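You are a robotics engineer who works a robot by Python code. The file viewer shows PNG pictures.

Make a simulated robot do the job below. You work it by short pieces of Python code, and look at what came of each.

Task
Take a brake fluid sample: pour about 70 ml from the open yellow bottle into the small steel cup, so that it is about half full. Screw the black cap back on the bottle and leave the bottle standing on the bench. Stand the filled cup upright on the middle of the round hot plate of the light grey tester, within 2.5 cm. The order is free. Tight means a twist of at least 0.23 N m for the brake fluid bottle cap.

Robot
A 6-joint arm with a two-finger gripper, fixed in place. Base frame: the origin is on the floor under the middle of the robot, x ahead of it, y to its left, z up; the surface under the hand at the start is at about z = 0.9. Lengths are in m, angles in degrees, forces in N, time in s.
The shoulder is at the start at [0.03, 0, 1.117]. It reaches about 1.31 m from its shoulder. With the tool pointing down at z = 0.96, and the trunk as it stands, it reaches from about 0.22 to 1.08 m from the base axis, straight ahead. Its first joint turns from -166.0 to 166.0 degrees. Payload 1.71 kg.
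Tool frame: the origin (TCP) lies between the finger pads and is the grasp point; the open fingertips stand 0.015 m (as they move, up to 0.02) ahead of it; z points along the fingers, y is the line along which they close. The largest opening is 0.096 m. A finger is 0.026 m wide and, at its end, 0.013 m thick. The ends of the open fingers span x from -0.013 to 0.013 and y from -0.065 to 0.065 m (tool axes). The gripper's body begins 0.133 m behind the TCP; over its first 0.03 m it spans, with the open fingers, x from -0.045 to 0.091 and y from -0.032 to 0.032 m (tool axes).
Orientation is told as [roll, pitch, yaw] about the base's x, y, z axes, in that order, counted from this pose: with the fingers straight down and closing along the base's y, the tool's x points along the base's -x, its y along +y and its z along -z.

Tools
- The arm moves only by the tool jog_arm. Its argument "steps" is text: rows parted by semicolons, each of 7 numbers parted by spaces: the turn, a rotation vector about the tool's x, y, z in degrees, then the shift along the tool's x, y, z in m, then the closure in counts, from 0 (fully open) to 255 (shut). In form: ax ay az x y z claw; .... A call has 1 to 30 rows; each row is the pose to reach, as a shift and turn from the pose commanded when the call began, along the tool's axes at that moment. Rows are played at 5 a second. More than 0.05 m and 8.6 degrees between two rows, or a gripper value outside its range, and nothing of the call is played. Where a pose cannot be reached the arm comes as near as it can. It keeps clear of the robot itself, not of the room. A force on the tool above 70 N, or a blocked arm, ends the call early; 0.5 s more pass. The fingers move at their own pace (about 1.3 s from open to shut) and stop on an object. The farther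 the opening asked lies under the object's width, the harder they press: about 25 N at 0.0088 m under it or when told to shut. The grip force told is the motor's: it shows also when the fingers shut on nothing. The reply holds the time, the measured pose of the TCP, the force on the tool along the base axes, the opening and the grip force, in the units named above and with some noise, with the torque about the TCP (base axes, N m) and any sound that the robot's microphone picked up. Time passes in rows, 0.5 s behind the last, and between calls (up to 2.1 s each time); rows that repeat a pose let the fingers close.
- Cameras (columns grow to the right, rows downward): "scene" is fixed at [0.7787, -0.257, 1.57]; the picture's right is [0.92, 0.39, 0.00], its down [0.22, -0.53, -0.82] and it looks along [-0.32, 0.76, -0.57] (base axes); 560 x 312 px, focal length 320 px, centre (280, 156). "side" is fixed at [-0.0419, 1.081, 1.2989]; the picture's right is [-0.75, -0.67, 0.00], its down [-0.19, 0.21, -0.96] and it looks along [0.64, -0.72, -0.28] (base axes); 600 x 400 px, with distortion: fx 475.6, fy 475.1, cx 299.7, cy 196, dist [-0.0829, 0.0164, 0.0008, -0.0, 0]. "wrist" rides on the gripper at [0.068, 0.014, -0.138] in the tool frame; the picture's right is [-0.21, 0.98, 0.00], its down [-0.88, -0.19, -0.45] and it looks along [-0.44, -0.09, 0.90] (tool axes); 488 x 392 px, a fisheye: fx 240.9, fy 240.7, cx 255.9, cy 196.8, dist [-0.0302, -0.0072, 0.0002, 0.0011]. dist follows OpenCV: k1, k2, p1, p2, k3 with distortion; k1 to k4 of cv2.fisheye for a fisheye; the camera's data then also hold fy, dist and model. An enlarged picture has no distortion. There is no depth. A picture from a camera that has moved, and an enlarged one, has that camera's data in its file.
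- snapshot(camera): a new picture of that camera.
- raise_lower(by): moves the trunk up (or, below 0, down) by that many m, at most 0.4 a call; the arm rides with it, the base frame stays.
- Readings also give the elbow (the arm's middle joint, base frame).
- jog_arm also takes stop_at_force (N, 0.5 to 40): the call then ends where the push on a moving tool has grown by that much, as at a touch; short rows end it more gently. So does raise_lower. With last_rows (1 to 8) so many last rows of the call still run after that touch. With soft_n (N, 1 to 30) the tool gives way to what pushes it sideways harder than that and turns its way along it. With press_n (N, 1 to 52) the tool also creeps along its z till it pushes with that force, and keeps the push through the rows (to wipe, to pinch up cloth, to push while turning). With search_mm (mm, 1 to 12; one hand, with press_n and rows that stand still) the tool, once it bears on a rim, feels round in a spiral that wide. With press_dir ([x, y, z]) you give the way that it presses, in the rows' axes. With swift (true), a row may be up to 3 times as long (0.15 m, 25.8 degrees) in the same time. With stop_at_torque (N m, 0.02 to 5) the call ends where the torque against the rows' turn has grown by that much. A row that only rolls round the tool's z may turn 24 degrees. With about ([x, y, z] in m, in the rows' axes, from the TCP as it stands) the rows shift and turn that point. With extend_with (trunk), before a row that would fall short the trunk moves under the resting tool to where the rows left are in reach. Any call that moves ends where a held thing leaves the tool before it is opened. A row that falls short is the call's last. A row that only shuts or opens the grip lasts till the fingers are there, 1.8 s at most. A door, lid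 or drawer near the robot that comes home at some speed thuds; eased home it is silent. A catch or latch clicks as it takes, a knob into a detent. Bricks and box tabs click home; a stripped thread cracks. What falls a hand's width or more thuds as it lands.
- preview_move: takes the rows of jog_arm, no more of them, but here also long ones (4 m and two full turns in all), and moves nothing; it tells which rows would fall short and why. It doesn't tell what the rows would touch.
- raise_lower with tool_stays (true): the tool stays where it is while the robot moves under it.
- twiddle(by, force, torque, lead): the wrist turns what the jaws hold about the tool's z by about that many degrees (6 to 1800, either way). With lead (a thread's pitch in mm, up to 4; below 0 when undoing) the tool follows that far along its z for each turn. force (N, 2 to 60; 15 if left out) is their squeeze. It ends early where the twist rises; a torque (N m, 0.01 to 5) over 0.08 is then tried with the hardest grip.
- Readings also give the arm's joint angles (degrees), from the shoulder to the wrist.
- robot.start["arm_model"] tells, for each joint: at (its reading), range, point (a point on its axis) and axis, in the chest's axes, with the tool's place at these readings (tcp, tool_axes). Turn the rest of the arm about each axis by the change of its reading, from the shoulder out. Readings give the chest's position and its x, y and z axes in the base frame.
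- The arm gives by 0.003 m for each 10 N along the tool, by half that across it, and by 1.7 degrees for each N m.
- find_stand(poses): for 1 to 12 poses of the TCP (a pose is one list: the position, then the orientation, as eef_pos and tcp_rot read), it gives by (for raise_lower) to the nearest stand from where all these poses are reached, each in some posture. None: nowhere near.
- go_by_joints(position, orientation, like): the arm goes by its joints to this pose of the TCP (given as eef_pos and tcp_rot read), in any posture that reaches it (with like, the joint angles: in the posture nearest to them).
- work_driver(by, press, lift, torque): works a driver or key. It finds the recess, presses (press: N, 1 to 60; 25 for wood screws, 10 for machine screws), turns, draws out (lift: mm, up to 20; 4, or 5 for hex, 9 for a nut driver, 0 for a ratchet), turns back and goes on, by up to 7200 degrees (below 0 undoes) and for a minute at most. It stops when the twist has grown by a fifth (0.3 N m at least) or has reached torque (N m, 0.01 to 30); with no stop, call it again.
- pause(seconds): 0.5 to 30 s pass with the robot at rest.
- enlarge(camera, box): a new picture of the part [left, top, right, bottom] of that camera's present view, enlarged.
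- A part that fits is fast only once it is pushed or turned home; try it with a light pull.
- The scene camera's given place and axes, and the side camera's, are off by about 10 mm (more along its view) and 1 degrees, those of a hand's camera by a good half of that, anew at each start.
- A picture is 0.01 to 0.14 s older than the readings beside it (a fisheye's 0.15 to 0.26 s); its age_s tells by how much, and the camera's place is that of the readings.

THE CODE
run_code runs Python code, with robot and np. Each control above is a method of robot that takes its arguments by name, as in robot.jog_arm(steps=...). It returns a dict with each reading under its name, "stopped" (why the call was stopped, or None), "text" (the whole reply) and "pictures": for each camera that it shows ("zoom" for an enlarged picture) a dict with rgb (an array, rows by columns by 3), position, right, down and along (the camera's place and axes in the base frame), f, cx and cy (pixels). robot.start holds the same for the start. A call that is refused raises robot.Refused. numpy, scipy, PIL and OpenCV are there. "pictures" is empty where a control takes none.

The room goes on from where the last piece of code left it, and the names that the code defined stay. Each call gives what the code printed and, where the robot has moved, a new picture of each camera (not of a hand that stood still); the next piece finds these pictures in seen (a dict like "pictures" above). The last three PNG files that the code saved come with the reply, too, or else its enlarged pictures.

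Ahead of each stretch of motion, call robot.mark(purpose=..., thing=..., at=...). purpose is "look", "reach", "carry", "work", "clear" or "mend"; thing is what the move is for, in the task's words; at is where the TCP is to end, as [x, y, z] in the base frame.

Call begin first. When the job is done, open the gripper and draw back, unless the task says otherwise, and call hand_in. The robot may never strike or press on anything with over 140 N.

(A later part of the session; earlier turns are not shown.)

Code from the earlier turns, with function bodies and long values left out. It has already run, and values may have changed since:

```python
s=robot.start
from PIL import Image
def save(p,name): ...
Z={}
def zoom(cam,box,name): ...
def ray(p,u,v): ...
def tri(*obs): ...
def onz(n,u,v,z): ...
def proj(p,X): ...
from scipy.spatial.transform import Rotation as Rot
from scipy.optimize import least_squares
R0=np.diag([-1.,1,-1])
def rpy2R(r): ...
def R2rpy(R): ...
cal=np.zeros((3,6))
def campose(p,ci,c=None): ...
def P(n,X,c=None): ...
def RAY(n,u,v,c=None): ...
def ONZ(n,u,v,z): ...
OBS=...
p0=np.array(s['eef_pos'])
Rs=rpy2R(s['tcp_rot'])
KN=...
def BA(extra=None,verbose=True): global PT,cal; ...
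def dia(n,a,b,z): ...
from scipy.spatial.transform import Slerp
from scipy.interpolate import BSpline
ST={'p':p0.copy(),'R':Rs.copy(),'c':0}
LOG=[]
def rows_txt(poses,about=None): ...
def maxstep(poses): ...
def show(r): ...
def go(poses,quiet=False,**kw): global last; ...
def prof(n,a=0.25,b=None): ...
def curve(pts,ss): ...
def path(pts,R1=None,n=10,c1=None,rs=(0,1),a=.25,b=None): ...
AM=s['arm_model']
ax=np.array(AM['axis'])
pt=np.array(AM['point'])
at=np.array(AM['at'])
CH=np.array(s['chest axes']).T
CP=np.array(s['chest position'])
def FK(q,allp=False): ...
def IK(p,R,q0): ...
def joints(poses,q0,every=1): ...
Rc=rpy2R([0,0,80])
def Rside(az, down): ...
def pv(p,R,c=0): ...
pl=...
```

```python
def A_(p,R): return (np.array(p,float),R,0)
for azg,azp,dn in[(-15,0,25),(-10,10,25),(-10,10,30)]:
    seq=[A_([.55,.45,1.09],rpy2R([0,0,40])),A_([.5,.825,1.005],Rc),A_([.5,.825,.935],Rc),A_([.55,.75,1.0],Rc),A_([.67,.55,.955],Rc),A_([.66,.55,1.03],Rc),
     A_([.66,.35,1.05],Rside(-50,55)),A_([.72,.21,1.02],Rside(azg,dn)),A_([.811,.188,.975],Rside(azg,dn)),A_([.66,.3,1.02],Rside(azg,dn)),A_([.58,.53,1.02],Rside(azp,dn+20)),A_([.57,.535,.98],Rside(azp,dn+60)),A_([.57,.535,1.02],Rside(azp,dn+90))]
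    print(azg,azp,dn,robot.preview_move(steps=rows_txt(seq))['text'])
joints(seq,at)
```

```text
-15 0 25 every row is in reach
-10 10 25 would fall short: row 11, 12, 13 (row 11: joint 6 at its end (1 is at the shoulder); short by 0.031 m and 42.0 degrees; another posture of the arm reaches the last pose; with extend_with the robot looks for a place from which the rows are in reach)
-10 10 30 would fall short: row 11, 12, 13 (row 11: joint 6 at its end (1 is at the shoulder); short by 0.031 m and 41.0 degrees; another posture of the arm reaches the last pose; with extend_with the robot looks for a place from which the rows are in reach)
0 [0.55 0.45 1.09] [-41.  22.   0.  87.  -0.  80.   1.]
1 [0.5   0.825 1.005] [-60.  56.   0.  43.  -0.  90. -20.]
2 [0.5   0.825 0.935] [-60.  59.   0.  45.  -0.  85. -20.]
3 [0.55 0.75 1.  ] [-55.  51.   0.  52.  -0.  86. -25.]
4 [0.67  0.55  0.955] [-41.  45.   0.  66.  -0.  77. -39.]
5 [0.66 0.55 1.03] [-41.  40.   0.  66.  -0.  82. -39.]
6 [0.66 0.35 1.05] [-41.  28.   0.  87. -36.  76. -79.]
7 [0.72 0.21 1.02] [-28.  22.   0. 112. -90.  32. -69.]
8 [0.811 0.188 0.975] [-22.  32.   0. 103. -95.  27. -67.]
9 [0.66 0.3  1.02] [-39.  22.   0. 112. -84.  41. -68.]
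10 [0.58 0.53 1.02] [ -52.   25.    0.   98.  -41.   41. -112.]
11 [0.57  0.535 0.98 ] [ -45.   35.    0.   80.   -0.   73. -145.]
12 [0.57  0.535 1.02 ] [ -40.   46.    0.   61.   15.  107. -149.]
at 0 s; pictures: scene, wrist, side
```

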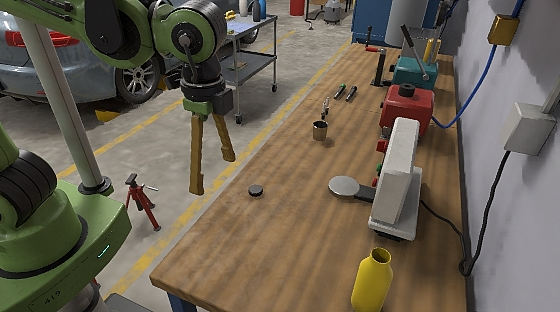

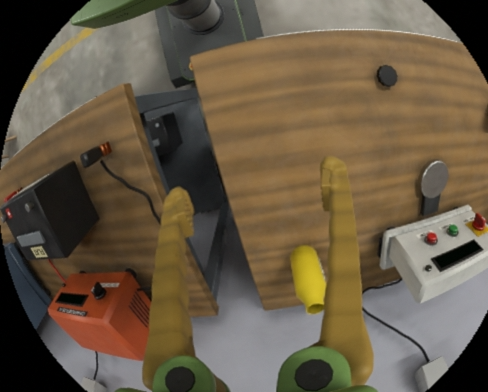

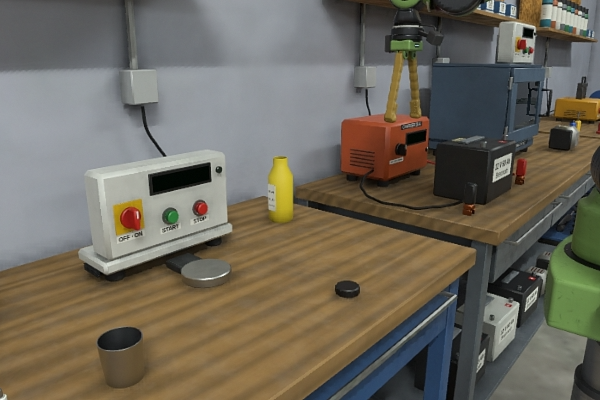

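```python
robot.mark(purpose='reach',thing='small steel cup',at=[0.500,0.825,0.935])
pl=path([[0.555,0.45,1.075],[0.500,0.825,1.003]],Rc,n=21)
print(maxstep(pl),robot.preview_move(steps=rows_txt(pl))['text'])
r=go(pl)
```

```text
(np.float64(0.0418), np.float64(4.45)) every row is in reach
clock: 5.3
eef_pos: [0.5031, 0.8236, 1.0022]
tcp_rot: [0.0, -0.1, 80.1]
force: [0.7, 1.1, 0.0]
torque: [-0.01, -0.01, -0.03]
grip_width: 0.0963
gripper_force: 0.0
joint angles: [-61.2, 53.9, 0.0, 108.8, -0.8, 89.5, -18.9]
elbow: [0.2246, 0.3528, 1.4113]
joints allow a turn about the tool's z of: [190.0, -150.0]
trunk travel left (down, up): [-0.284, 0.106]
chest position: [0.0185, -0.0005, 1.1169]
chest axes: [[0.9999, 0.0, -0.0157], [0.0, 1.0, -0.0001], [0.0157, 0.0001, 0.9999]]
at 5 s; pictures: scene, wrist, side
```

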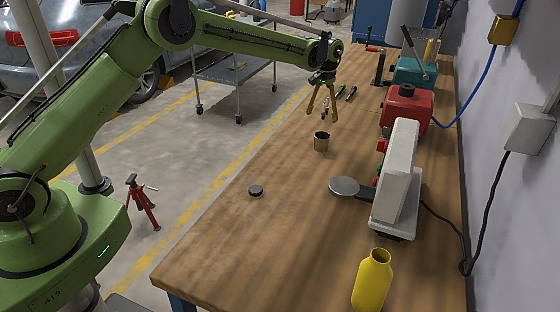

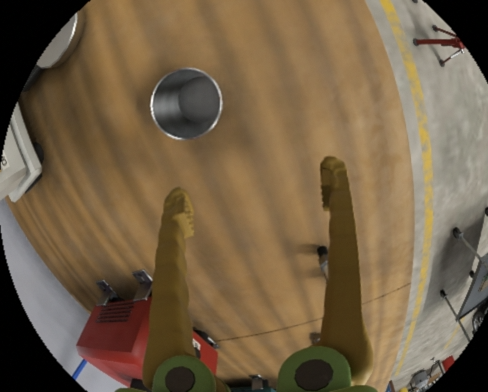

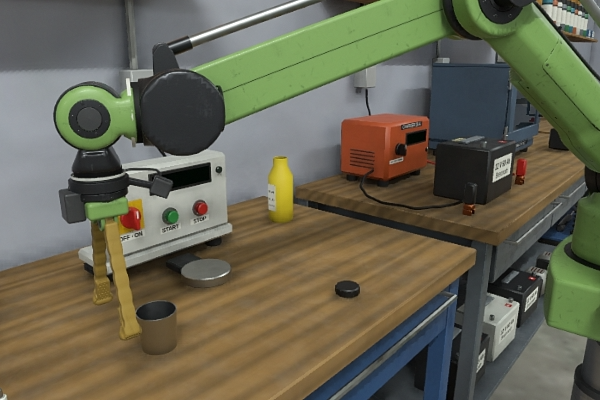

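```python
def zoom(cam,box,name):
    r=robot.enlarge(camera=cam,box=[int(b) for b in box]); p=r['pictures']['zoom']; Z[name]=p; save(p,name+'.png'); return p
zoom('wrist',[135,52,239,156],'wc1');zoom('side',[80,265,200,365],'sc1');zoom('scene',[295,95,350,158],'cc1')
```

```text
at 5 s; pictures: wc1.png, sc1.png, cc1.png
```

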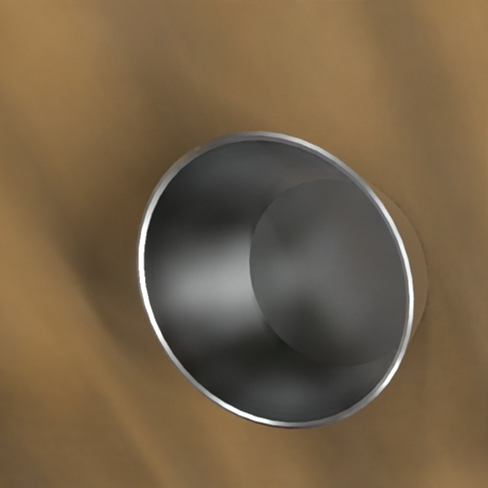

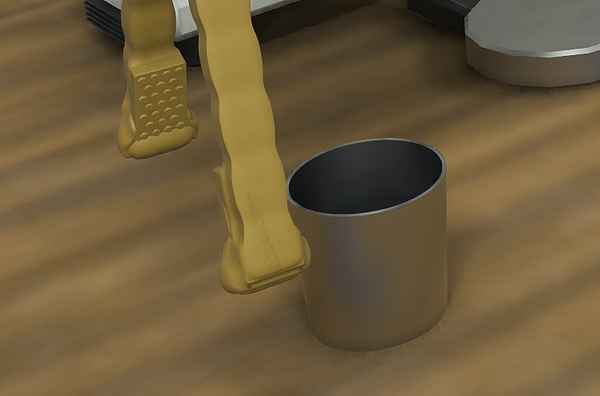

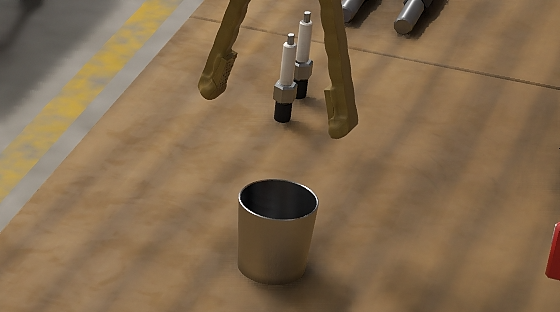

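```python
import cv2
from scipy.ndimage import map_coordinates,gaussian_filter
TH=np.linspace(0,2*np.pi,241)
def circ(c,r,R=np.eye(3)): return np.array(c)+r*(np.outer(np.cos(TH),R[:,0])+np.outer(np.sin(TH),R[:,1]))
def sdist(poly,pts):
    pts=np.array(pts,float);a=poly[:-1];d=np.diff(poly,axis=0);m=a+d/2
    i=np.argmin(((pts[:,None]-m[None])**2).sum(-1),1);t=d[i]/np.linalg.norm(d[i],axis=1)[:,None];w=pts-a[i]
    return t[:,0]*w[:,1]-t[:,1]*w[:,0]
def over(n,polys,out=None,sc=2):
    im=cv2.resize(np.ascontiguousarray(Z[n]['rgb']).astype(np.uint8),None,fx=sc,fy=sc,interpolation=cv2.INTER_CUBIC)
    for X in polys:
        for u,v in P(n,np.atleast_2d(X))[::3]: cv2.circle(im,(int(u*sc),int(v*sc)),1,(255,0,0),-1)
    Image.fromarray(im).save(out or 'o_'+n+'.png')
CIR={'cup1':dict(x0=[.53,.74,.956,.029],obs={'wc1':[(256,131),(138,260),(294,428),(414,302),(165,173),(350,167),(390,218),(385,388),(200,393),(160,338)],
  'sc1':[(287,190),(447,166),(390,138),(345,215),(330,149),(410,202)],'cc1':[(238,198),(319,201),(278,179),(279,220)]}),
 'cup0':dict(x0=[.5,.825,.956,.029],obs={'sc':[(164,140),(391,100),(315,58),(235,179),(220,78),(340,152)],'cc':[(223,111),(344,116),(280,85),(286,143)]})}
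p1=np.array(r['eef_pos']);R1=rpy2R(r['tcp_rot'])
tp=p1+R1@[0,0.057,0.012];tm=p1+R1@[0,-0.057,0.012]
KN+=[(tp,'sc1',265,270,.002),(tm,'sc1',158,140,.002),(tp,'cc1',211,90,.002),(tm,'cc1',342,128,.002)]
OBS.pop('cup',None)
def BA(extra=None,verbose=True):
    global cal,PT
    names=list(OBS);cn=list(CIR);n1=18+3*len(names)
    x0=np.concatenate([cal.ravel()]+[tri(*OBS[n])[0] for n in names]+[CIR[n]['x0'] for n in cn])
    def unpack(x):
        pts=dict(zip(names,x[18:n1].reshape(-1,3)));pts.update(zip(cn,x[n1:].reshape(-1,4)));return x[:18].reshape(3,6),pts
    def res(x):
        c,pts=unpack(x);r=[]
        r+=list(c[0]/[.007,.007,.012,.012,.012,.012]);r+=list(c[1]/[.007,.007,.012,.012,.012,.012]);r+=list(c[2]/[.004,.004,.006,.007,.007,.007])
        for n in names:
            for im,u,v in OBS[n]:
                dist=np.linalg.norm(pts[n]-Z[im]['position'])
                sig=np.hypot(1.5,Z[im]['f']*0.0005/dist)
                r+=list((P(im,pts[n],c)-[u,v])/sig)
        for n in cn:
            for im,e in CIR[n]['obs'].items():
                r+=list(sdist(P(im,circ(pts[n][:3],pts[n][3]),c),e)/(1.0*np.sqrt(max(1,len(e)/4))))
        for X,im,u,v,sg in KN:
            dist=np.linalg.norm(X-Z[im]['position']);r+=list((P(im,X,c)-[u,v])/(Z[im]['f']*sg/dist))
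        r.append((pts['corner'][2]-pts['corner2'][2])/.002)
        r+=list((pts['cup0'][2:]-pts['cup1'][2:])/.0001)
        if extra: r+=list(extra(pts,c))
        return np.array(r)
    o=least_squares(res,x0,x_scale=.01);cal,PT=unpack(o.x)
    _,SD=unpack(np.sqrt(np.diag(np.linalg.inv(o.jac.T@o.jac))))
    if verbose:
        print('cost',o.cost,len(o.fun));print((cal[:,:3]*1000).round(1),np.degrees(cal[:,3:]).round(2))
        for n in PT: print(n,PT[n].round(4),(SD[n]*1000).round(1))
    return o
o=BA();print(o.fun.round(1))
c=PT['cup1']
for n in('wc1','sc1'): over(n,[circ(c[:3],c[3]),circ([c[0],c[1],PT['corner'][2]],c[3]-.002)])
```

```text
cost 20.1514235513493 111
[[ 3.4 -9.8  1.1]
 [ 0.5 -3.1  1.3]
 [ 1.9  0.3 -5.9]] [[ 0.65  0.25  0.32]
 [-0.15  0.23 -1.25]
 [-0.21 -0.3   0.5 ]]
mouth [0.8098 0.1881 1.0674] [1.8 1.6 1.4]
cap [0.4196 0.4209 0.9127] [1.  1.1 1.1]
plate [0.6698 0.5504 0.9164] [1.4 1.2 1.1]
corner [0.3224 0.0548 0.8965] [1.2 1.3 1.5]
red [0.7563 0.4846 1.0077] [1.5 1.5 1.3]
green [0.7564 0.5597 1.0074] [1.5 1.5 1.3]
corner2 [1.0172 0.0524 0.8961] [4.3 2.6 2. ]
cup1 [0.5317 0.7483 0.9575 0.03  ] [1.  0.9 0.9 0.2]
cup0 [0.5017 0.8239 0.9575 0.03  ] [1.  0.9 0.9 0.2]
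[ 0.5 -1.4  0.1  0.9  0.4  0.5  0.1 -0.4  0.1 -0.2  0.3 -1.8  0.5  0.1
 -1.  -0.5 -0.8  1.2 -0.3 -0.3 -0.2  0.2  0.1 -0.1  0.3  0.1 -0.4  0.3
  0.6  0.6  0.3  0.6 -0.4 -0.3  0.3  1.4 -0.5  0.3 -0.7 -0.3  0.4 -0.1
 -0.  -0.3 -0.2 -0.5  0.3 -0.2  1.   0.2 -0.1 -0.8  1.1 -0.6  0.3  0.2
  0.2  0.3  0.2 -0.2  0.   0.2  0.7  0.3 -0.9  0.7  1.2 -1.1 -1.1 -0.4
 -0.6 -0.6 -0.7 -0.1  0.   0.8  0.2 -0.5 -0.6 -0.1 -0.7  0.9  1.  -0.7
  0.8  0.6 -0.5 -0.  -0.5 -0.2 -0.1 -1.1 -0.4  0.2 -0.3 -0.5  0.4  1.2
 -0.3  1.2  1.   0.5  0.3 -0.4  0.1  0.1  0.   0.9  0.2 -0.1  0.1]
at 5 s; pictures: o_wc1.png, o_sc1.png
```

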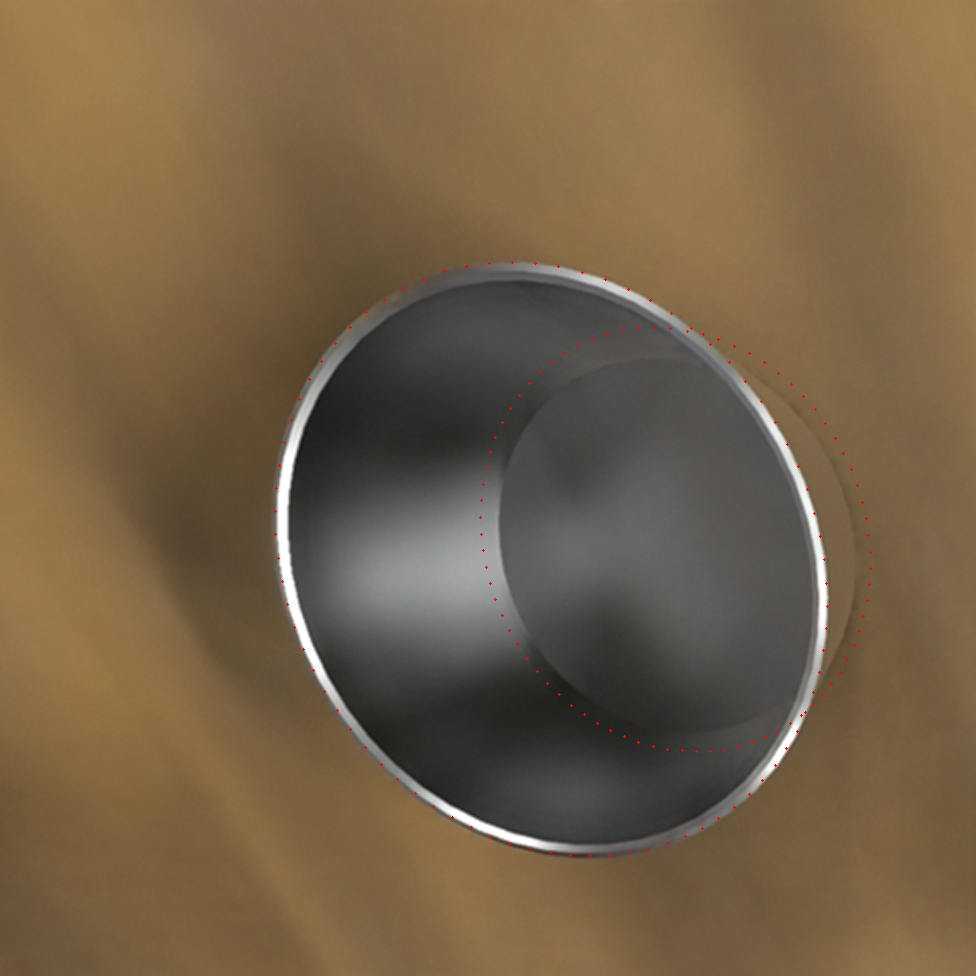

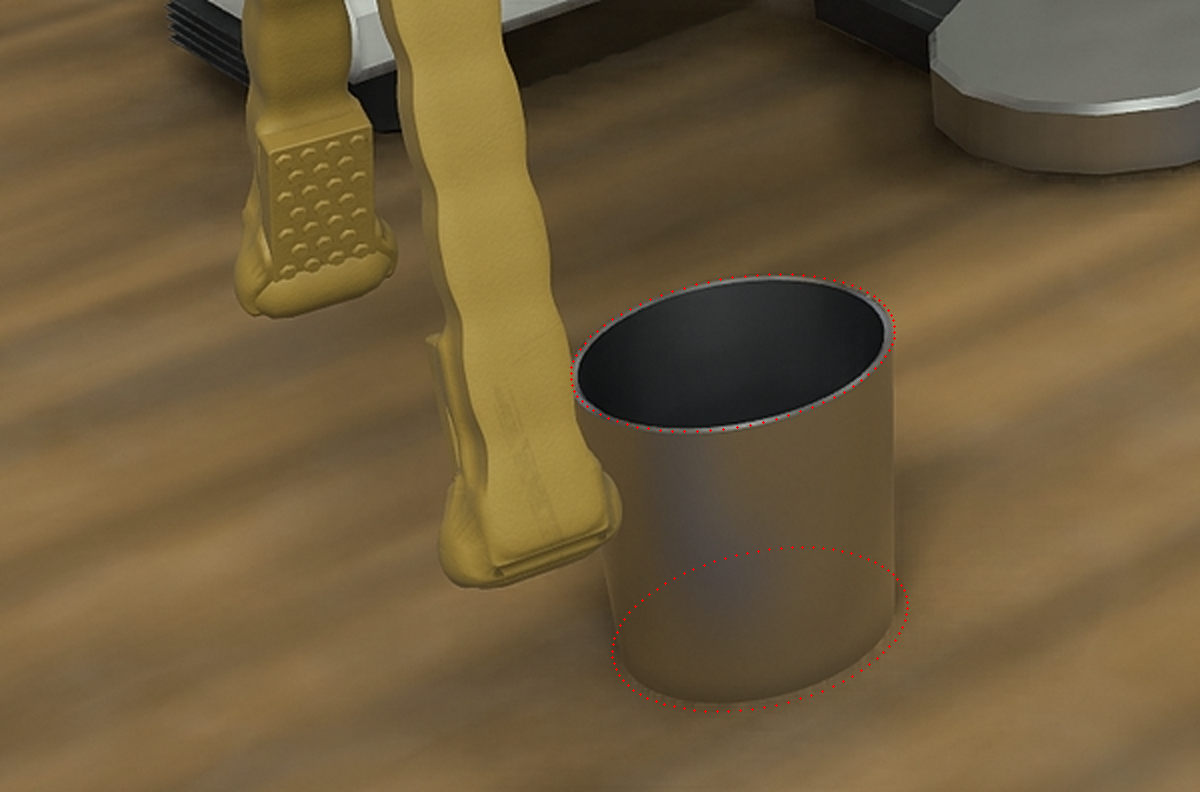

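```python
def sync(w=1.0):
    ST['p']=ST['p']*(1-w)+w*np.array(last['eef_pos'])
    ST['R']=Slerp([0,1],Rot.from_matrix([ST['R'],rpy2R(last['tcp_rot'])]))(w).as_matrix()
sync()
cup=PT['cup1'][:2].copy()
robot.mark(purpose='reach',thing='small steel cup',at=[*cup.round(4).tolist(),0.94])
pl=path([[*cup,1.005],[*cup,0.94]],Rc,n=8,a=.35)
print(maxstep(pl));r=go(pl)
zoom('wrist',[150,90,350,260],'wc2');zoom('side',[100,275,220,375],'sc2');zoom('scene',[295,110,350,160],'cc2')
```

```text
(np.float64(0.0196), np.float64(0.02))
clock: 7.2
eef_pos: [0.5313, 0.748, 0.9416]
tcp_rot: [-0.2, 0.2, 79.5]
force: [0.8, 0.5, -0.1]
torque: [-0.01, 0.03, -0.02]
grip_width: 0.0963
gripper_force: 0.0
joint angles: [-57.2, 51.2, 0.0, 119.6, -1.0, 89.6, -22.3]
elbow: [0.2431, 0.3262, 1.4281]
joints allow a turn about the tool's z of: [190.0, -140.0]
trunk travel left (down, up): [-0.284, 0.106]
chest position: [0.0186, -0.0004, 1.1169]
chest axes: [[0.9999, 0.0, -0.0158], [0.0, 1.0, -0.0002], [0.0158, 0.0002, 0.9999]]
at 7 s; pictures: scene, wrist, side, wc2.png, sc2.png, cc2.png
```

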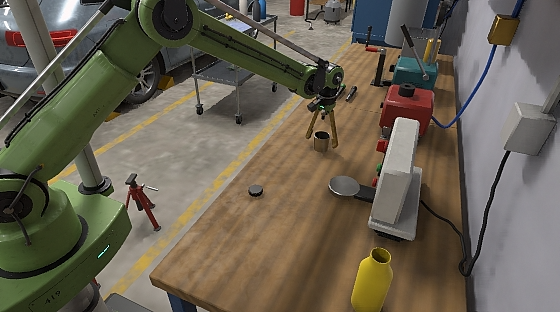

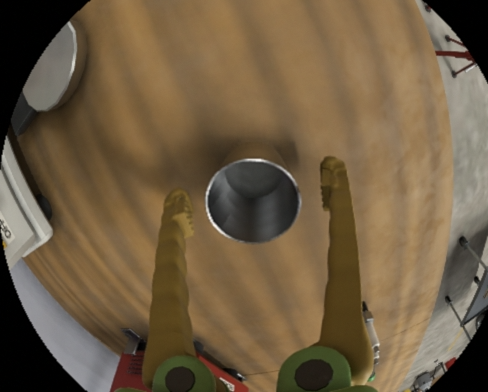

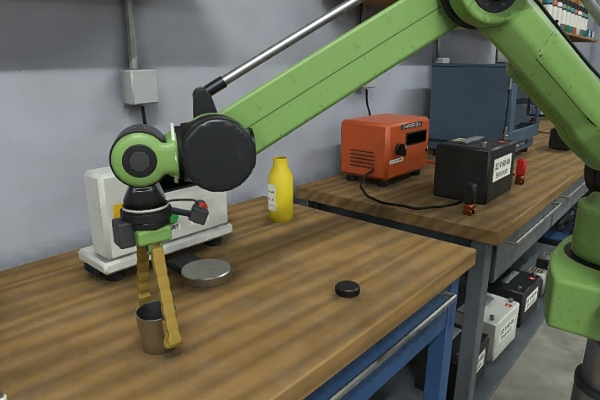

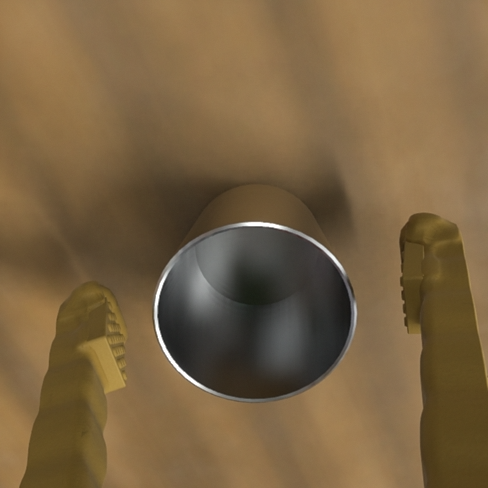

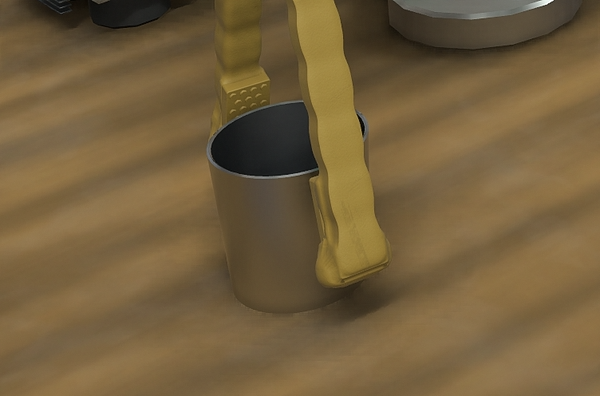

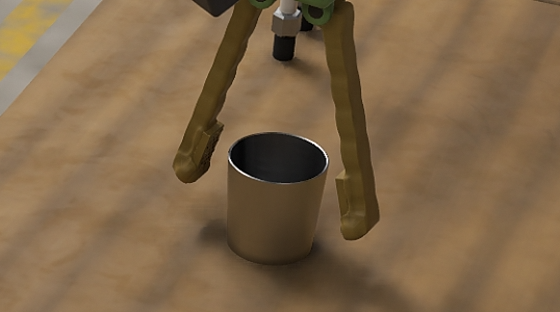

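```python
CIR['cup1']['obs']['wc2']=[(153,313),(357,310),(255,222),(255,403),(182,249),(328,248),(183,377),(327,376)]
o=BA();print(o.fun[-40:].round(1))
plate=PT['plate'].copy()
r=go([(ST['p'],ST['R'],140)])
if 0.052<r['grip_width']<0.064:
    robot.mark(purpose='carry',thing='small steel cup',at=[*plate[:2].round(4).tolist(),0.96])
    pl=path([[*cup,1.0],[*plate[:2],1.005],[*plate[:2],0.972]],Rc,n=13,a=.3)
    print(maxstep(pl));r=go(pl)
    zoom('wrist',[150,90,350,260],'wc3');zoom('side',[150,205,260,300],'sc3');zoom('scene',[310,145,390,210],'cc3')
```

```text
cost 27.61112183766093 119
[[ 4.6 -8.8 -0.5]
 [ 1.3 -4.9 -1.6]
 [ 1.8  0.7 -7.3]] [[ 0.73  0.17  0.35]
 [-0.28  0.22 -1.27]
 [-0.36 -0.43  0.49]]
mouth [0.8116 0.1871 1.0684] [1.7 1.5 1.3]
cap [0.4203 0.4202 0.9123] [0.9 1.1 1. ]
plate [0.6713 0.55   0.9162] [1.3 1.2 1.1]
corner [0.3228 0.0532 0.8963] [1.1 1.2 1.5]
red [0.7579 0.4842 1.008 ] [1.4 1.4 1.3]
green [0.7579 0.5595 1.0076] [1.4 1.5 1.3]
corner2 [1.0215 0.0499 0.8962] [4.  2.5 2. ]
cup1 [0.5329 0.7481 0.9566 0.0302] [0.9 0.9 0.9 0.1]
cup0 [0.5026 0.8239 0.9566 0.0302] [1.  0.9 0.9 0.1]
[-1.2 -0.4 -0.8 -0.9  0.2 -0.5 -1.7 -0.8 -0.2 -0.7  0.9  1.1 -0.6  0.6
  0.4 -0.7 -0.3 -0.6  0.2 -0.1 -0.7 -0.4  0.2 -0.4 -0.5  0.6  1.  -0.3
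  1.   1.2  0.2  0.6 -0.6 -0.2 -0.3 -0.5  0.5  0.1 -0.1 -0.1]
clock: 8.4
eef_pos: [0.5313, 0.7481, 0.9421]
tcp_rot: [-0.1, 0.2, 79.5]
force: [0.2, 0.3, 0.8]
mean force: [-0.11, -0.04, 0.06]
torque: [0.03, -0.02, -0.01]
grip_width: 0.0651
gripper_force: 25.3
joint angles: [-57.2, 51.3, 0.0, 119.5, -0.9, 89.7, -22.4]
elbow: [0.2431, 0.3262, 1.4281]
joints allow a turn about the tool's z of: [190.0, -140.0]
trunk travel left (down, up): [-0.284, 0.106]
chest position: [0.0185, -0.0004, 1.1169]
chest axes: [[0.9999, 0.0, -0.0157], [0.0, 1.0, -0.0001], [0.0157, 0.0001, 0.9999]]
at 8 s; pictures: scene, wrist, side
```

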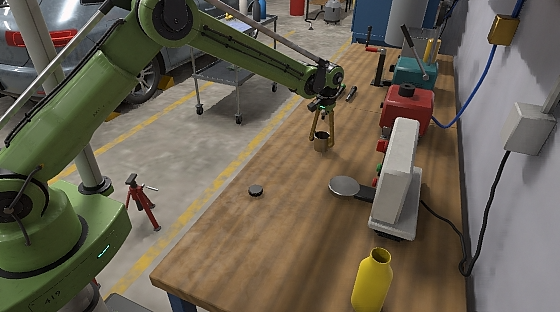

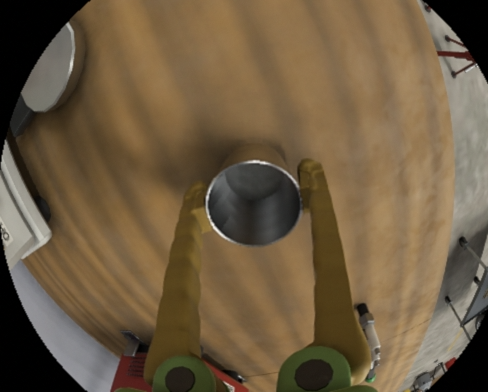

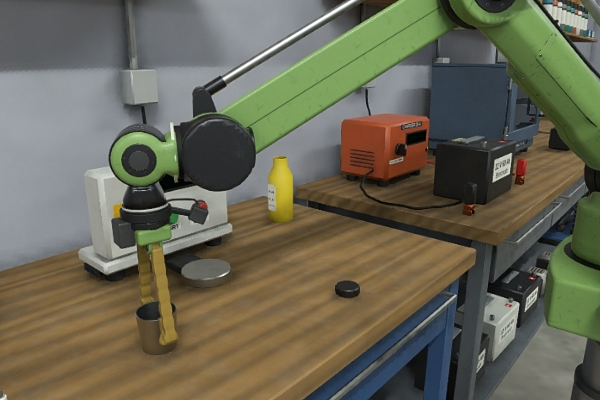

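```python
zoom('wrist',[150,90,350,260],'wc3');zoom('side',[100,275,220,375],'sc3');zoom('scene',[295,110,350,160],'cc3')
```

```text
at 8 s; pictures: wc3.png, sc3.png, cc3.png
```

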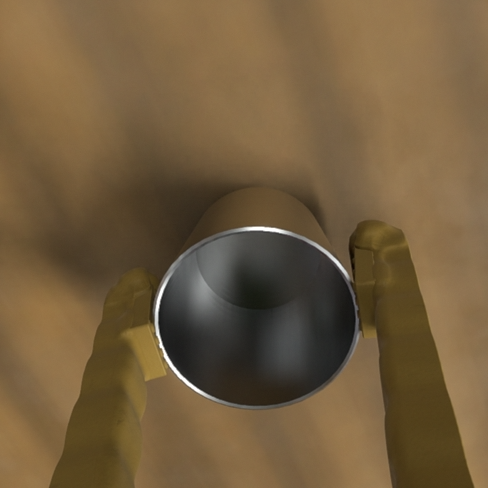

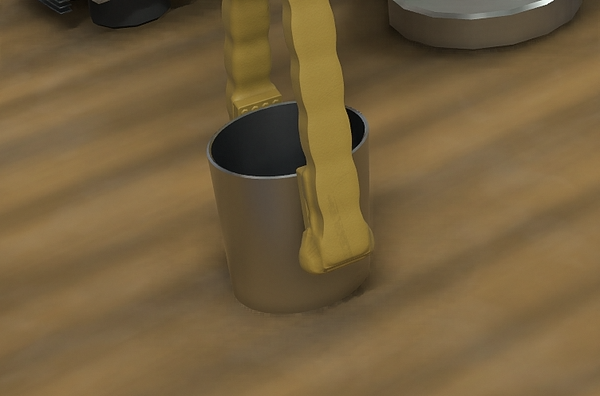

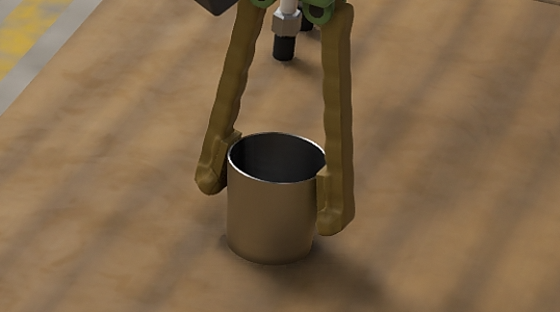

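```python
CIR['cup1']['obs'].pop('wc2')
CIR['cup1']['obs']['wc3']=[(155,318),(360,316),(258,227),(258,410),(184,254),(331,253),(185,383),(330,382)]
o=BA()
plate=PT['plate'].copy()
robot.mark(purpose='carry',thing='small steel cup',at=[*plate[:2].round(4).tolist(),0.962])
pl=path([[*cup,0.995],[*plate[:2],1.003],[*plate[:2],0.966]],Rc,n=13,a=.3,b=.4)
print(maxstep(pl));r=go(pl)
if not r['stopped']:
    r=go([(np.array([*plate[:2],z]),Rc,140) for z in (.964,.9625,.961,.960,.959,.958)],stop_at_force=2.5)
zoom('wrist',[150,90,350,260],'wc4');zoom('side',[150,205,260,300],'sc4');zoom('scene',[310,145,390,210],'cc4')
```

```text
cost 25.475508913248262 119
[[ 4.1 -9.1  2.4]
 [ 0.4 -3.4  2.9]
 [ 1.8 -1.1 -5.3]] [[ 0.7   0.19  0.32]
 [-0.15  0.23 -1.39]
 [-0.41 -0.17  0.42]]
mouth [0.8095 0.1892 1.0678] [1.7 1.4 1.3]
cap [0.4199 0.4209 0.9128] [0.9 1.1 1. ]
plate [0.6694 0.5509 0.917 ] [1.3 1.2 1.1]
corner [0.3236 0.0552 0.8968] [1.1 1.2 1.5]
red [0.7557 0.4854 1.0082] [1.4 1.4 1.3]
green [0.7556 0.5604 1.0079] [1.4 1.4 1.3]
corner2 [1.0176 0.0539 0.897 ] [3.9 2.4 2. ]
cup1 [0.531  0.7484 0.9579 0.0298] [0.9 0.9 0.9 0.1]
cup0 [0.501  0.8238 0.9579 0.0298] [1.  0.9 0.9 0.1]
(np.float64(0.0291), np.float64(0.0))
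clock: 11.4
eef_pos: [0.6693, 0.5495, 0.9686]
tcp_rot: [-0.1, 0.2, 79.5]
force: [-0.5, 0.1, -0.7]
torque: [-0.03, 0.0, 0.01]
grip_width: 0.0651
gripper_force: 25.4
joint angles: [-41.7, 43.1, 0.0, 122.9, -0.8, 89.4, -37.9]
elbow: [0.2831, 0.225, 1.4802]
joints allow a turn about the tool's z of: [210.0, -130.0]
trunk travel left (down, up): [-0.284, 0.106]
chest position: [0.0187, -0.0005, 1.1169]
chest axes: [[0.9999, 0.0, -0.0159], [0.0, 1.0, -0.0001], [0.0159, 0.0001, 0.9999]]
clock: 13.3
eef_pos: [0.6674, 0.5489, 0.9624]
tcp_rot: [-0.1, 0.2, 79.5]
force: [0.7, -0.4, 1.0]
torque: [0.03, 0.02, 0.0]
grip_width: 0.0651
gripper_force: 24.6
joint angles: [-41.7, 43.5, 0.0, 123.6, -0.8, 89.4, -37.9]
elbow: [0.2853, 0.2264, 1.4812]
joints allow a turn about the tool's z of: [210.0, -130.0]
trunk travel left (down, up): [-0.284, 0.106]
chest position: [0.0186, -0.0005, 1.1169]
chest axes: [[0.9999, 0.0, -0.0158], [0.0, 1.0, -0.0001], [0.0158, 0.0001, 0.9999]]
stopped in row 6: the force on the tool changed by as much as was asked; the commanded pose now lies on the row's line, as far along as the tool got
at 13 s; pictures: scene, wrist, side, wc4.png, sc4.png, cc4.png
```

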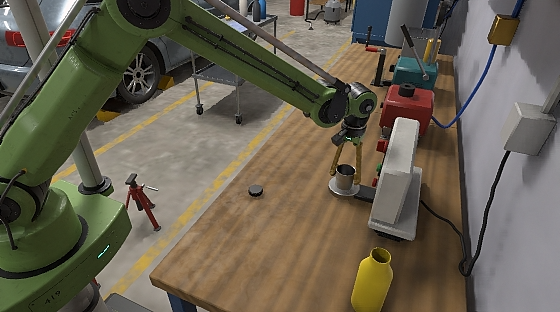

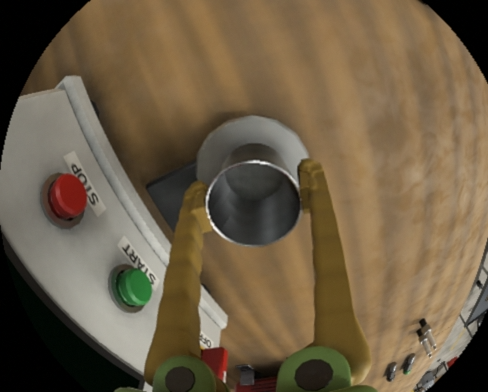

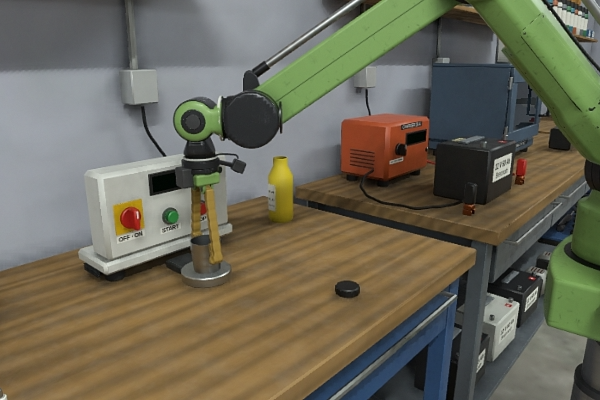

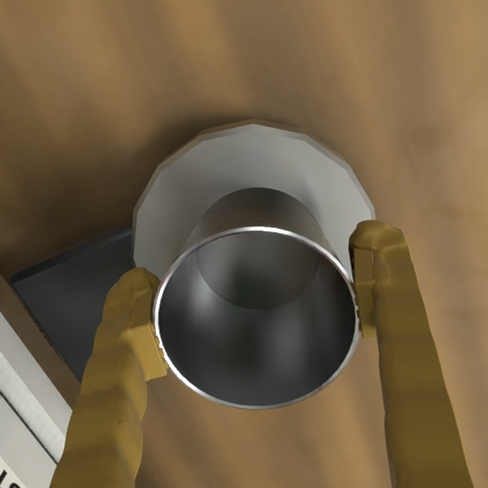

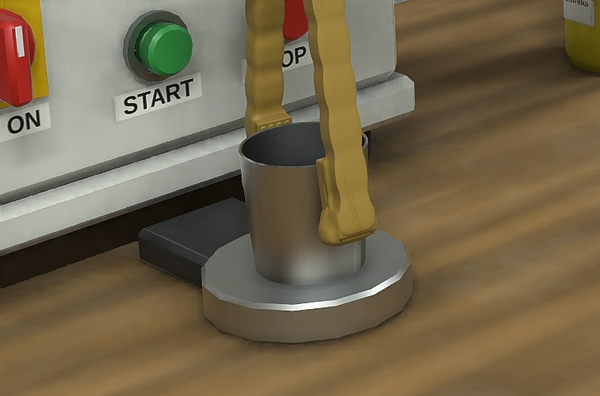

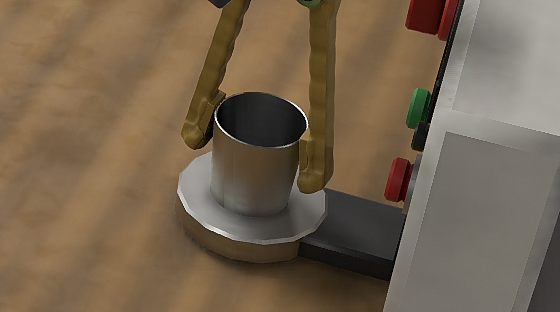

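```python
zoom('side',[250,148,310,230],'sb2');zoom('scene',[335,238,410,312],'cb2')
bot=PT['mouth'][:2].copy();ZT=0.897
def sil(n,u,v,c):
    o,d=RAY(n,u,v);h=d[:2]/np.linalg.norm(d[:2]);t=(c-o[:2])@h/np.linalg.norm(d[:2]);X=o+t*d;w=X[:2]-c
    return round(h[0]*w[1]-h[1]*w[0],4),round(X[2]-ZT,4)
for u,v in[(267,60),(335,60),(268,97),(336,97),(245,143),(360,140),(248,335),(362,333),(254,350),(357,348)]: print(u,v,sil('sb',u,v,bot))
def wj(p,R):
    W=np.array(p)-0.252*R[:,2];az=np.arctan2(W[1],W[0]-.031)
    M=Rot.from_euler('z',-az).as_matrix()@R@(Rot.from_euler('y',-90,degrees=True).as_matrix()@R0).T
    return W.round(3),np.r_[-np.degrees(az),Rot.from_matrix(M).as_euler('XYX',degrees=True)].round(0)
print(wj(last['eef_pos'],rpy2R(last['tcp_rot'])))
AL=10;Rg=Rside(-20,AL);G=np.array([*bot,0.976]);pre=G-0.075*Rg[:,2]
cupP=np.array(last['eef_pos'][:2])
c_=ST['c'];ST['c']=0
pl=path([[*cupP,1.055],[0.64,0.40,1.06],[0.66,0.245,1.005],pre],Rg,n=26,rs=(0.15,0.95),a=.2,b=.3)
ST['c']=c_
print(maxstep(pl),robot.preview_move(steps=rows_txt(pl))['text'])
for p,R,c in pl: print(p.round(3),*wj(p,R),'cam',(p+R@[.091,0,-.14]).round(3),'tips',(p+R@[0,.065,.015]).round(3),(p+R@[0,-.065,.015]).round(3))
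```

```text
267 60 (np.float64(0.019), np.float64(0.1709))
335 60 (np.float64(-0.0193), np.float64(0.1704))
268 97 (np.float64(0.0189), np.float64(0.1496))
336 97 (np.float64(-0.0197), np.float64(0.149))
245 143 (np.float64(0.0325), np.float64(0.1231))
360 140 (np.float64(-0.0331), np.float64(0.1239))
248 335 (np.float64(0.0333), np.float64(0.0081))
362 333 (np.float64(-0.0333), np.float64(0.0081))
254 350 (np.float64(0.03), np.float64(-0.0012))
357 348 (np.float64(-0.0303), np.float64(-0.0011))
(array([0.667, 0.55 , 1.214]), array([-41.,  -0.,  90., -39.]))
(np.float64(0.0211), np.float64(6.09)) every row is in reach
[0.667 0.549 0.966] [0.667 0.55  1.218] [-41.  -0.  90. -39.] cam [0.651 0.46  1.106] tips [0.604 0.561 0.95 ] [0.731 0.537 0.951]
[0.667 0.549 0.975] [0.667 0.549 1.227] [-41.  -0.  90. -39.] cam [0.651 0.46  1.115] tips [0.603 0.56  0.96 ] [0.731 0.537 0.96 ]
[0.667 0.547 0.989] [0.667 0.548 1.241] [-41.  -0.  90. -39.] cam [0.65  0.458 1.129] tips [0.603 0.559 0.974] [0.731 0.535 0.974]
[0.666 0.543 1.007] [0.666 0.544 1.259] [-41.  -0.  90. -39.] cam [0.65  0.454 1.147] tips [0.602 0.555 0.992] [0.73  0.531 0.992]
[0.665 0.535 1.026] [0.662 0.54  1.278] [-41.  -1.  90. -40.] cam [0.648 0.448 1.167] tips [0.601 0.546 1.01 ] [0.729 0.524 1.012]
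[0.662 0.522 1.042] [0.653 0.537 1.293] [-41.  -4.  91. -42.] cam [0.645 0.44  1.186] tips [0.599 0.529 1.024] [0.727 0.512 1.029]
[0.659 0.504 1.052] [0.64  0.533 1.302] [-41.  -8.  91. -44.] cam [0.641 0.43  1.201] tips [0.596 0.507 1.032] [0.725 0.497 1.043]
[0.655 0.483 1.057] [0.624 0.529 1.303] [-42. -13.  92. -48.] cam [0.636 0.419 1.21 ] tips [0.593 0.481 1.034] [0.722 0.481 1.05 ]
[0.652 0.463 1.058] [0.607 0.524 1.298] [-42. -17.  92. -51.] cam [0.629 0.409 1.214] tips [0.59  0.454 1.033] [0.718 0.464 1.054]
[0.649 0.442 1.057] [0.59  0.517 1.29 ] [-43. -22.  92. -54.] cam [0.623 0.398 1.216] tips [0.589 0.428 1.03 ] [0.715 0.447 1.056]
[0.647 0.421 1.055] [0.573 0.508 1.28 ] [-43. -27.  91. -58.] cam [0.617 0.387 1.216] tips [0.59  0.401 1.028] [0.713 0.43  1.057]
[0.646 0.4   1.053] [0.557 0.498 1.267] [-43. -32.  91. -61.] cam [0.611 0.375 1.214] tips [0.591 0.374 1.024] [0.711 0.414 1.056]
[0.646 0.379 1.049] [0.541 0.486 1.252] [-44. -36.  90. -65.] cam [0.606 0.364 1.21 ] tips [0.594 0.348 1.02 ] [0.71  0.398 1.053]
[0.647 0.359 1.044] [0.527 0.473 1.234] [-44. -41.  88. -69.] cam [0.601 0.353 1.204] tips [0.598 0.322 1.015] [0.709 0.382 1.05 ]
[0.648 0.339 1.038] [0.513 0.458 1.214] [-44. -46.  86. -72.] cam [0.596 0.341 1.196] tips [0.604 0.297 1.011] [0.709 0.366 1.044]
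[0.651 0.319 1.031] [0.5   0.441 1.193] [-43. -50.  84. -76.] cam [0.591 0.329 1.187] tips [0.61  0.273 1.005] [0.709 0.351 1.038]
[0.655 0.299 1.024] [0.49  0.423 1.17 ] [-43. -54.  81. -79.] cam [0.588 0.317 1.176] tips [0.619 0.249 1.   ] [0.711 0.335 1.031]
[0.662 0.281 1.017] [0.484 0.403 1.147] [-42. -58.  78. -83.] cam [0.588 0.304 1.165] tips [0.63  0.226 0.996] [0.715 0.321 1.023]
[0.672 0.264 1.011] [0.481 0.383 1.124] [-40. -62.  74. -86.] cam [0.59  0.293 1.153] tips [0.645 0.206 0.992] [0.722 0.307 1.016]
[0.685 0.249 1.005] [0.482 0.363 1.101] [-39. -66.  70. -89.] cam [0.595 0.283 1.141] tips [0.662 0.188 0.989] [0.732 0.296 1.009]
[0.698 0.237 1.   ] [0.485 0.344 1.079] [-37. -70.  65. -92.] cam [0.6   0.274 1.13 ] tips [0.68  0.174 0.988] [0.742 0.287 1.002]
[0.712 0.228 0.996] [0.489 0.327 1.06 ] [-36. -73.  60. -95.] cam [0.607 0.268 1.119] tips [0.698 0.163 0.988] [0.752 0.281 0.996]
[0.723 0.222 0.993] [0.494 0.313 1.045] [-34. -76.  57. -96.] cam [0.613 0.263 1.111] tips [0.713 0.156 0.988] [0.761 0.277 0.991]
[0.732 0.218 0.991] [0.5   0.304 1.036] [-33. -77.  54. -97.] cam [0.618 0.259 1.105] tips [0.724 0.151 0.988] [0.769 0.273 0.988]
[0.738 0.215 0.989] [0.505 0.3   1.033] [-32. -77.  53. -98.] cam [0.623 0.257 1.103] tips [0.73  0.149 0.987] [0.774 0.271 0.987]
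[0.74  0.214 0.989] [0.507 0.299 1.033] [-32. -77.  53. -98.] cam [0.625 0.256 1.103] tips [0.732 0.148 0.986] [0.776 0.27  0.986]
at 13 s; pictures: scene, wrist, side, sb2.png, cb2.png
```

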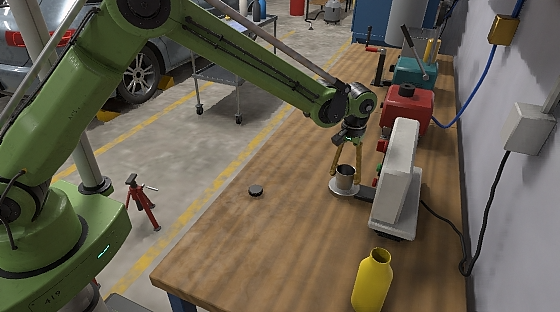

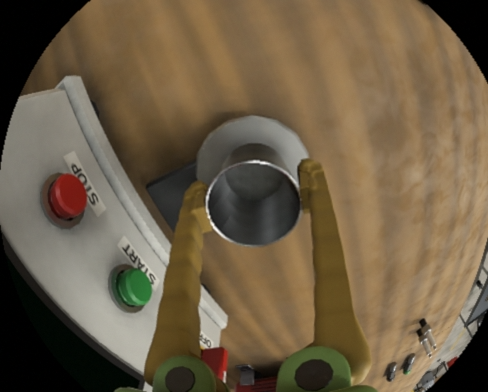

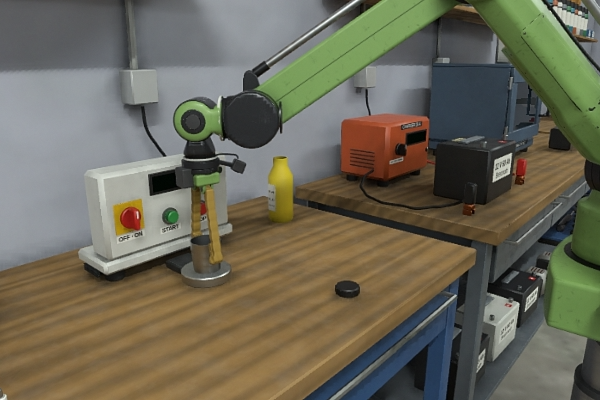

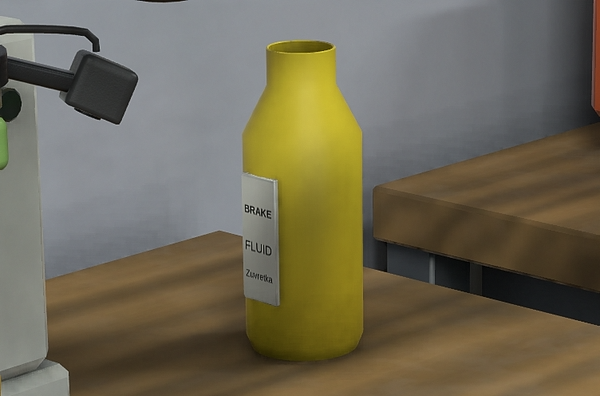

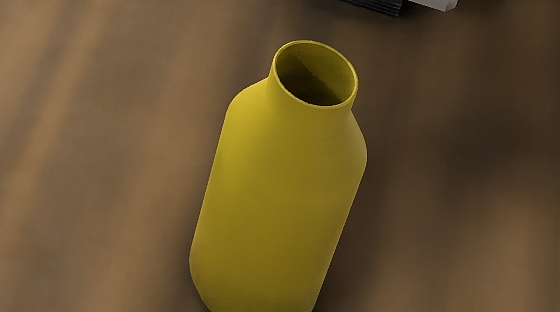

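```python
robot.mark(purpose='clear',thing='small steel cup',at=[*cupP.tolist(),0.9624])
r=go([(ST['p'],ST['R'],0)])
robot.mark(purpose='reach',thing='yellow bottle',at=G.round(4).tolist())
pl=path([[*cupP,1.06],[0.64,0.40,1.06],[0.66,0.245,1.005],pre],Rg,n=21,rs=(0.15,0.95),a=.2,b=.3)
print(maxstep(pl));r=go(pl)
zoom('wrist',[120,20,380,300],'wb5');zoom('side',[150,205,260,300],'sc5');zoom('scene',[318,155,372,205],'cc5')
```

```text
clock: 14.2
eef_pos: [0.6672, 0.5494, 0.9623]
tcp_rot: [0.0, 0.2, 79.6]
force: [0.0, 0.1, -1.3]
mean force: [-0.1, 0.01, 0.13]
torque: [-0.02, -0.02, -0.02]
grip_width: 0.0962
gripper_force: 0.1
joint angles: [-41.7, 43.5, 0.0, 123.5, -0.7, 89.5, -37.9]
elbow: [0.2862, 0.2278, 1.4781]
joints allow a turn about the tool's z of: [210.0, -130.0]
trunk travel left (down, up): [-0.284, 0.106]
chest position: [0.0186, -0.0005, 1.1169]
chest axes: [[0.9999, 0.0, -0.0158], [0.0, 1.0, -0.0001], [0.0158, 0.0001, 0.9999]]
(np.float64(0.0263), np.float64(7.54))
clock: 18.9
eef_pos: [0.7411, 0.2171, 0.9883]
tcp_rot: [-0.4, 80.2, 159.8]
force: [0.0, 0.4, -0.1]
torque: [-0.01, 0.01, -0.01]
grip_width: 0.0962
gripper_force: 0.0
joint angles: [-33.0, 42.4, 0.0, 165.8, -78.9, 53.2, -96.3]
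elbow: [0.3108, 0.1853, 1.4848]
joints allow a turn about the tool's z of: [270.0, -70.0]
trunk travel left (down, up): [-0.284, 0.106]
chest position: [0.0185, -0.0004, 1.1169]
chest axes: [[0.9999, 0.0, -0.0157], [0.0, 1.0, -0.0002], [0.0157, 0.0002, 0.9999]]
at 19 s; pictures: scene, wrist, side, wb5.png, sc5.png, cc5.png
```

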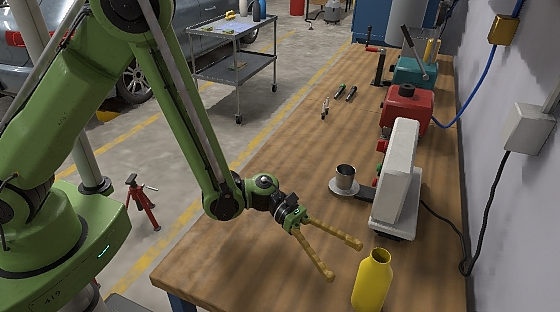

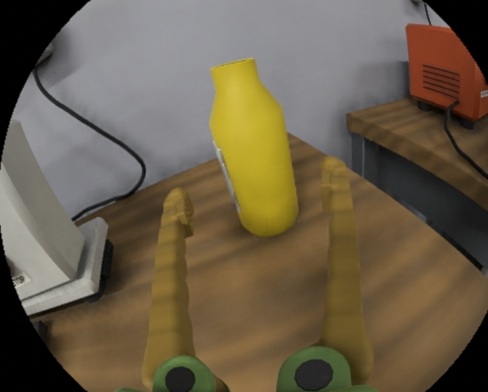

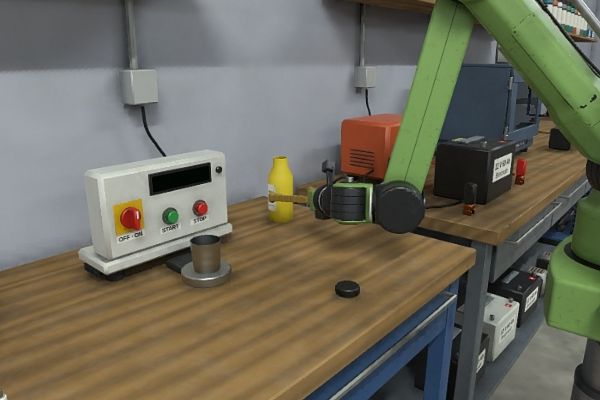

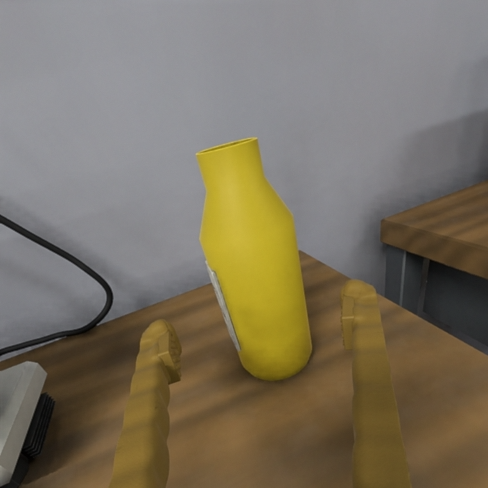

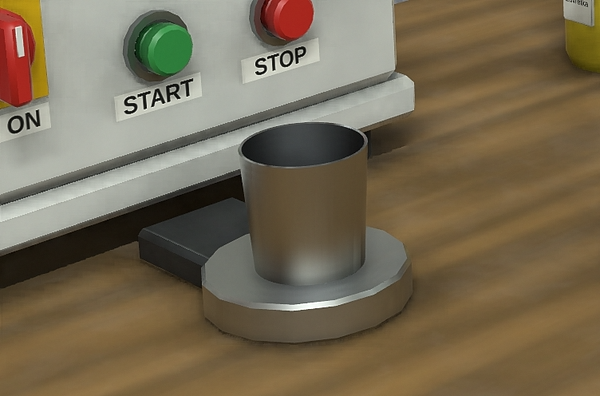

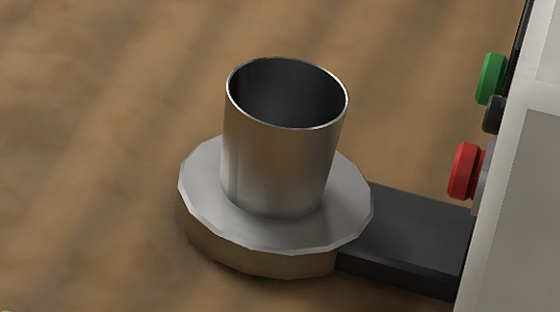

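```python
PROF=[(0,.030),(.005,.033),(.123,.033),(.1495,.019),(.1707,.019)]
def bottle_polys(b,R=np.eye(3)): return [circ(np.array(b)+R[:,2]*h,rr,R) for h,rr in PROF]
zoom('wrist',[190,35,290,135],'wb6')
over('wb5',bottle_polys([*bot,ZT]));over('wb6',bottle_polys([*bot,ZT]))
print(P('wb5',PT['corner2']))
```

```text
[299.76323045 250.74470129]
at 19 s; pictures: wb6.png, o_wb5.png, o_wb6.png
```

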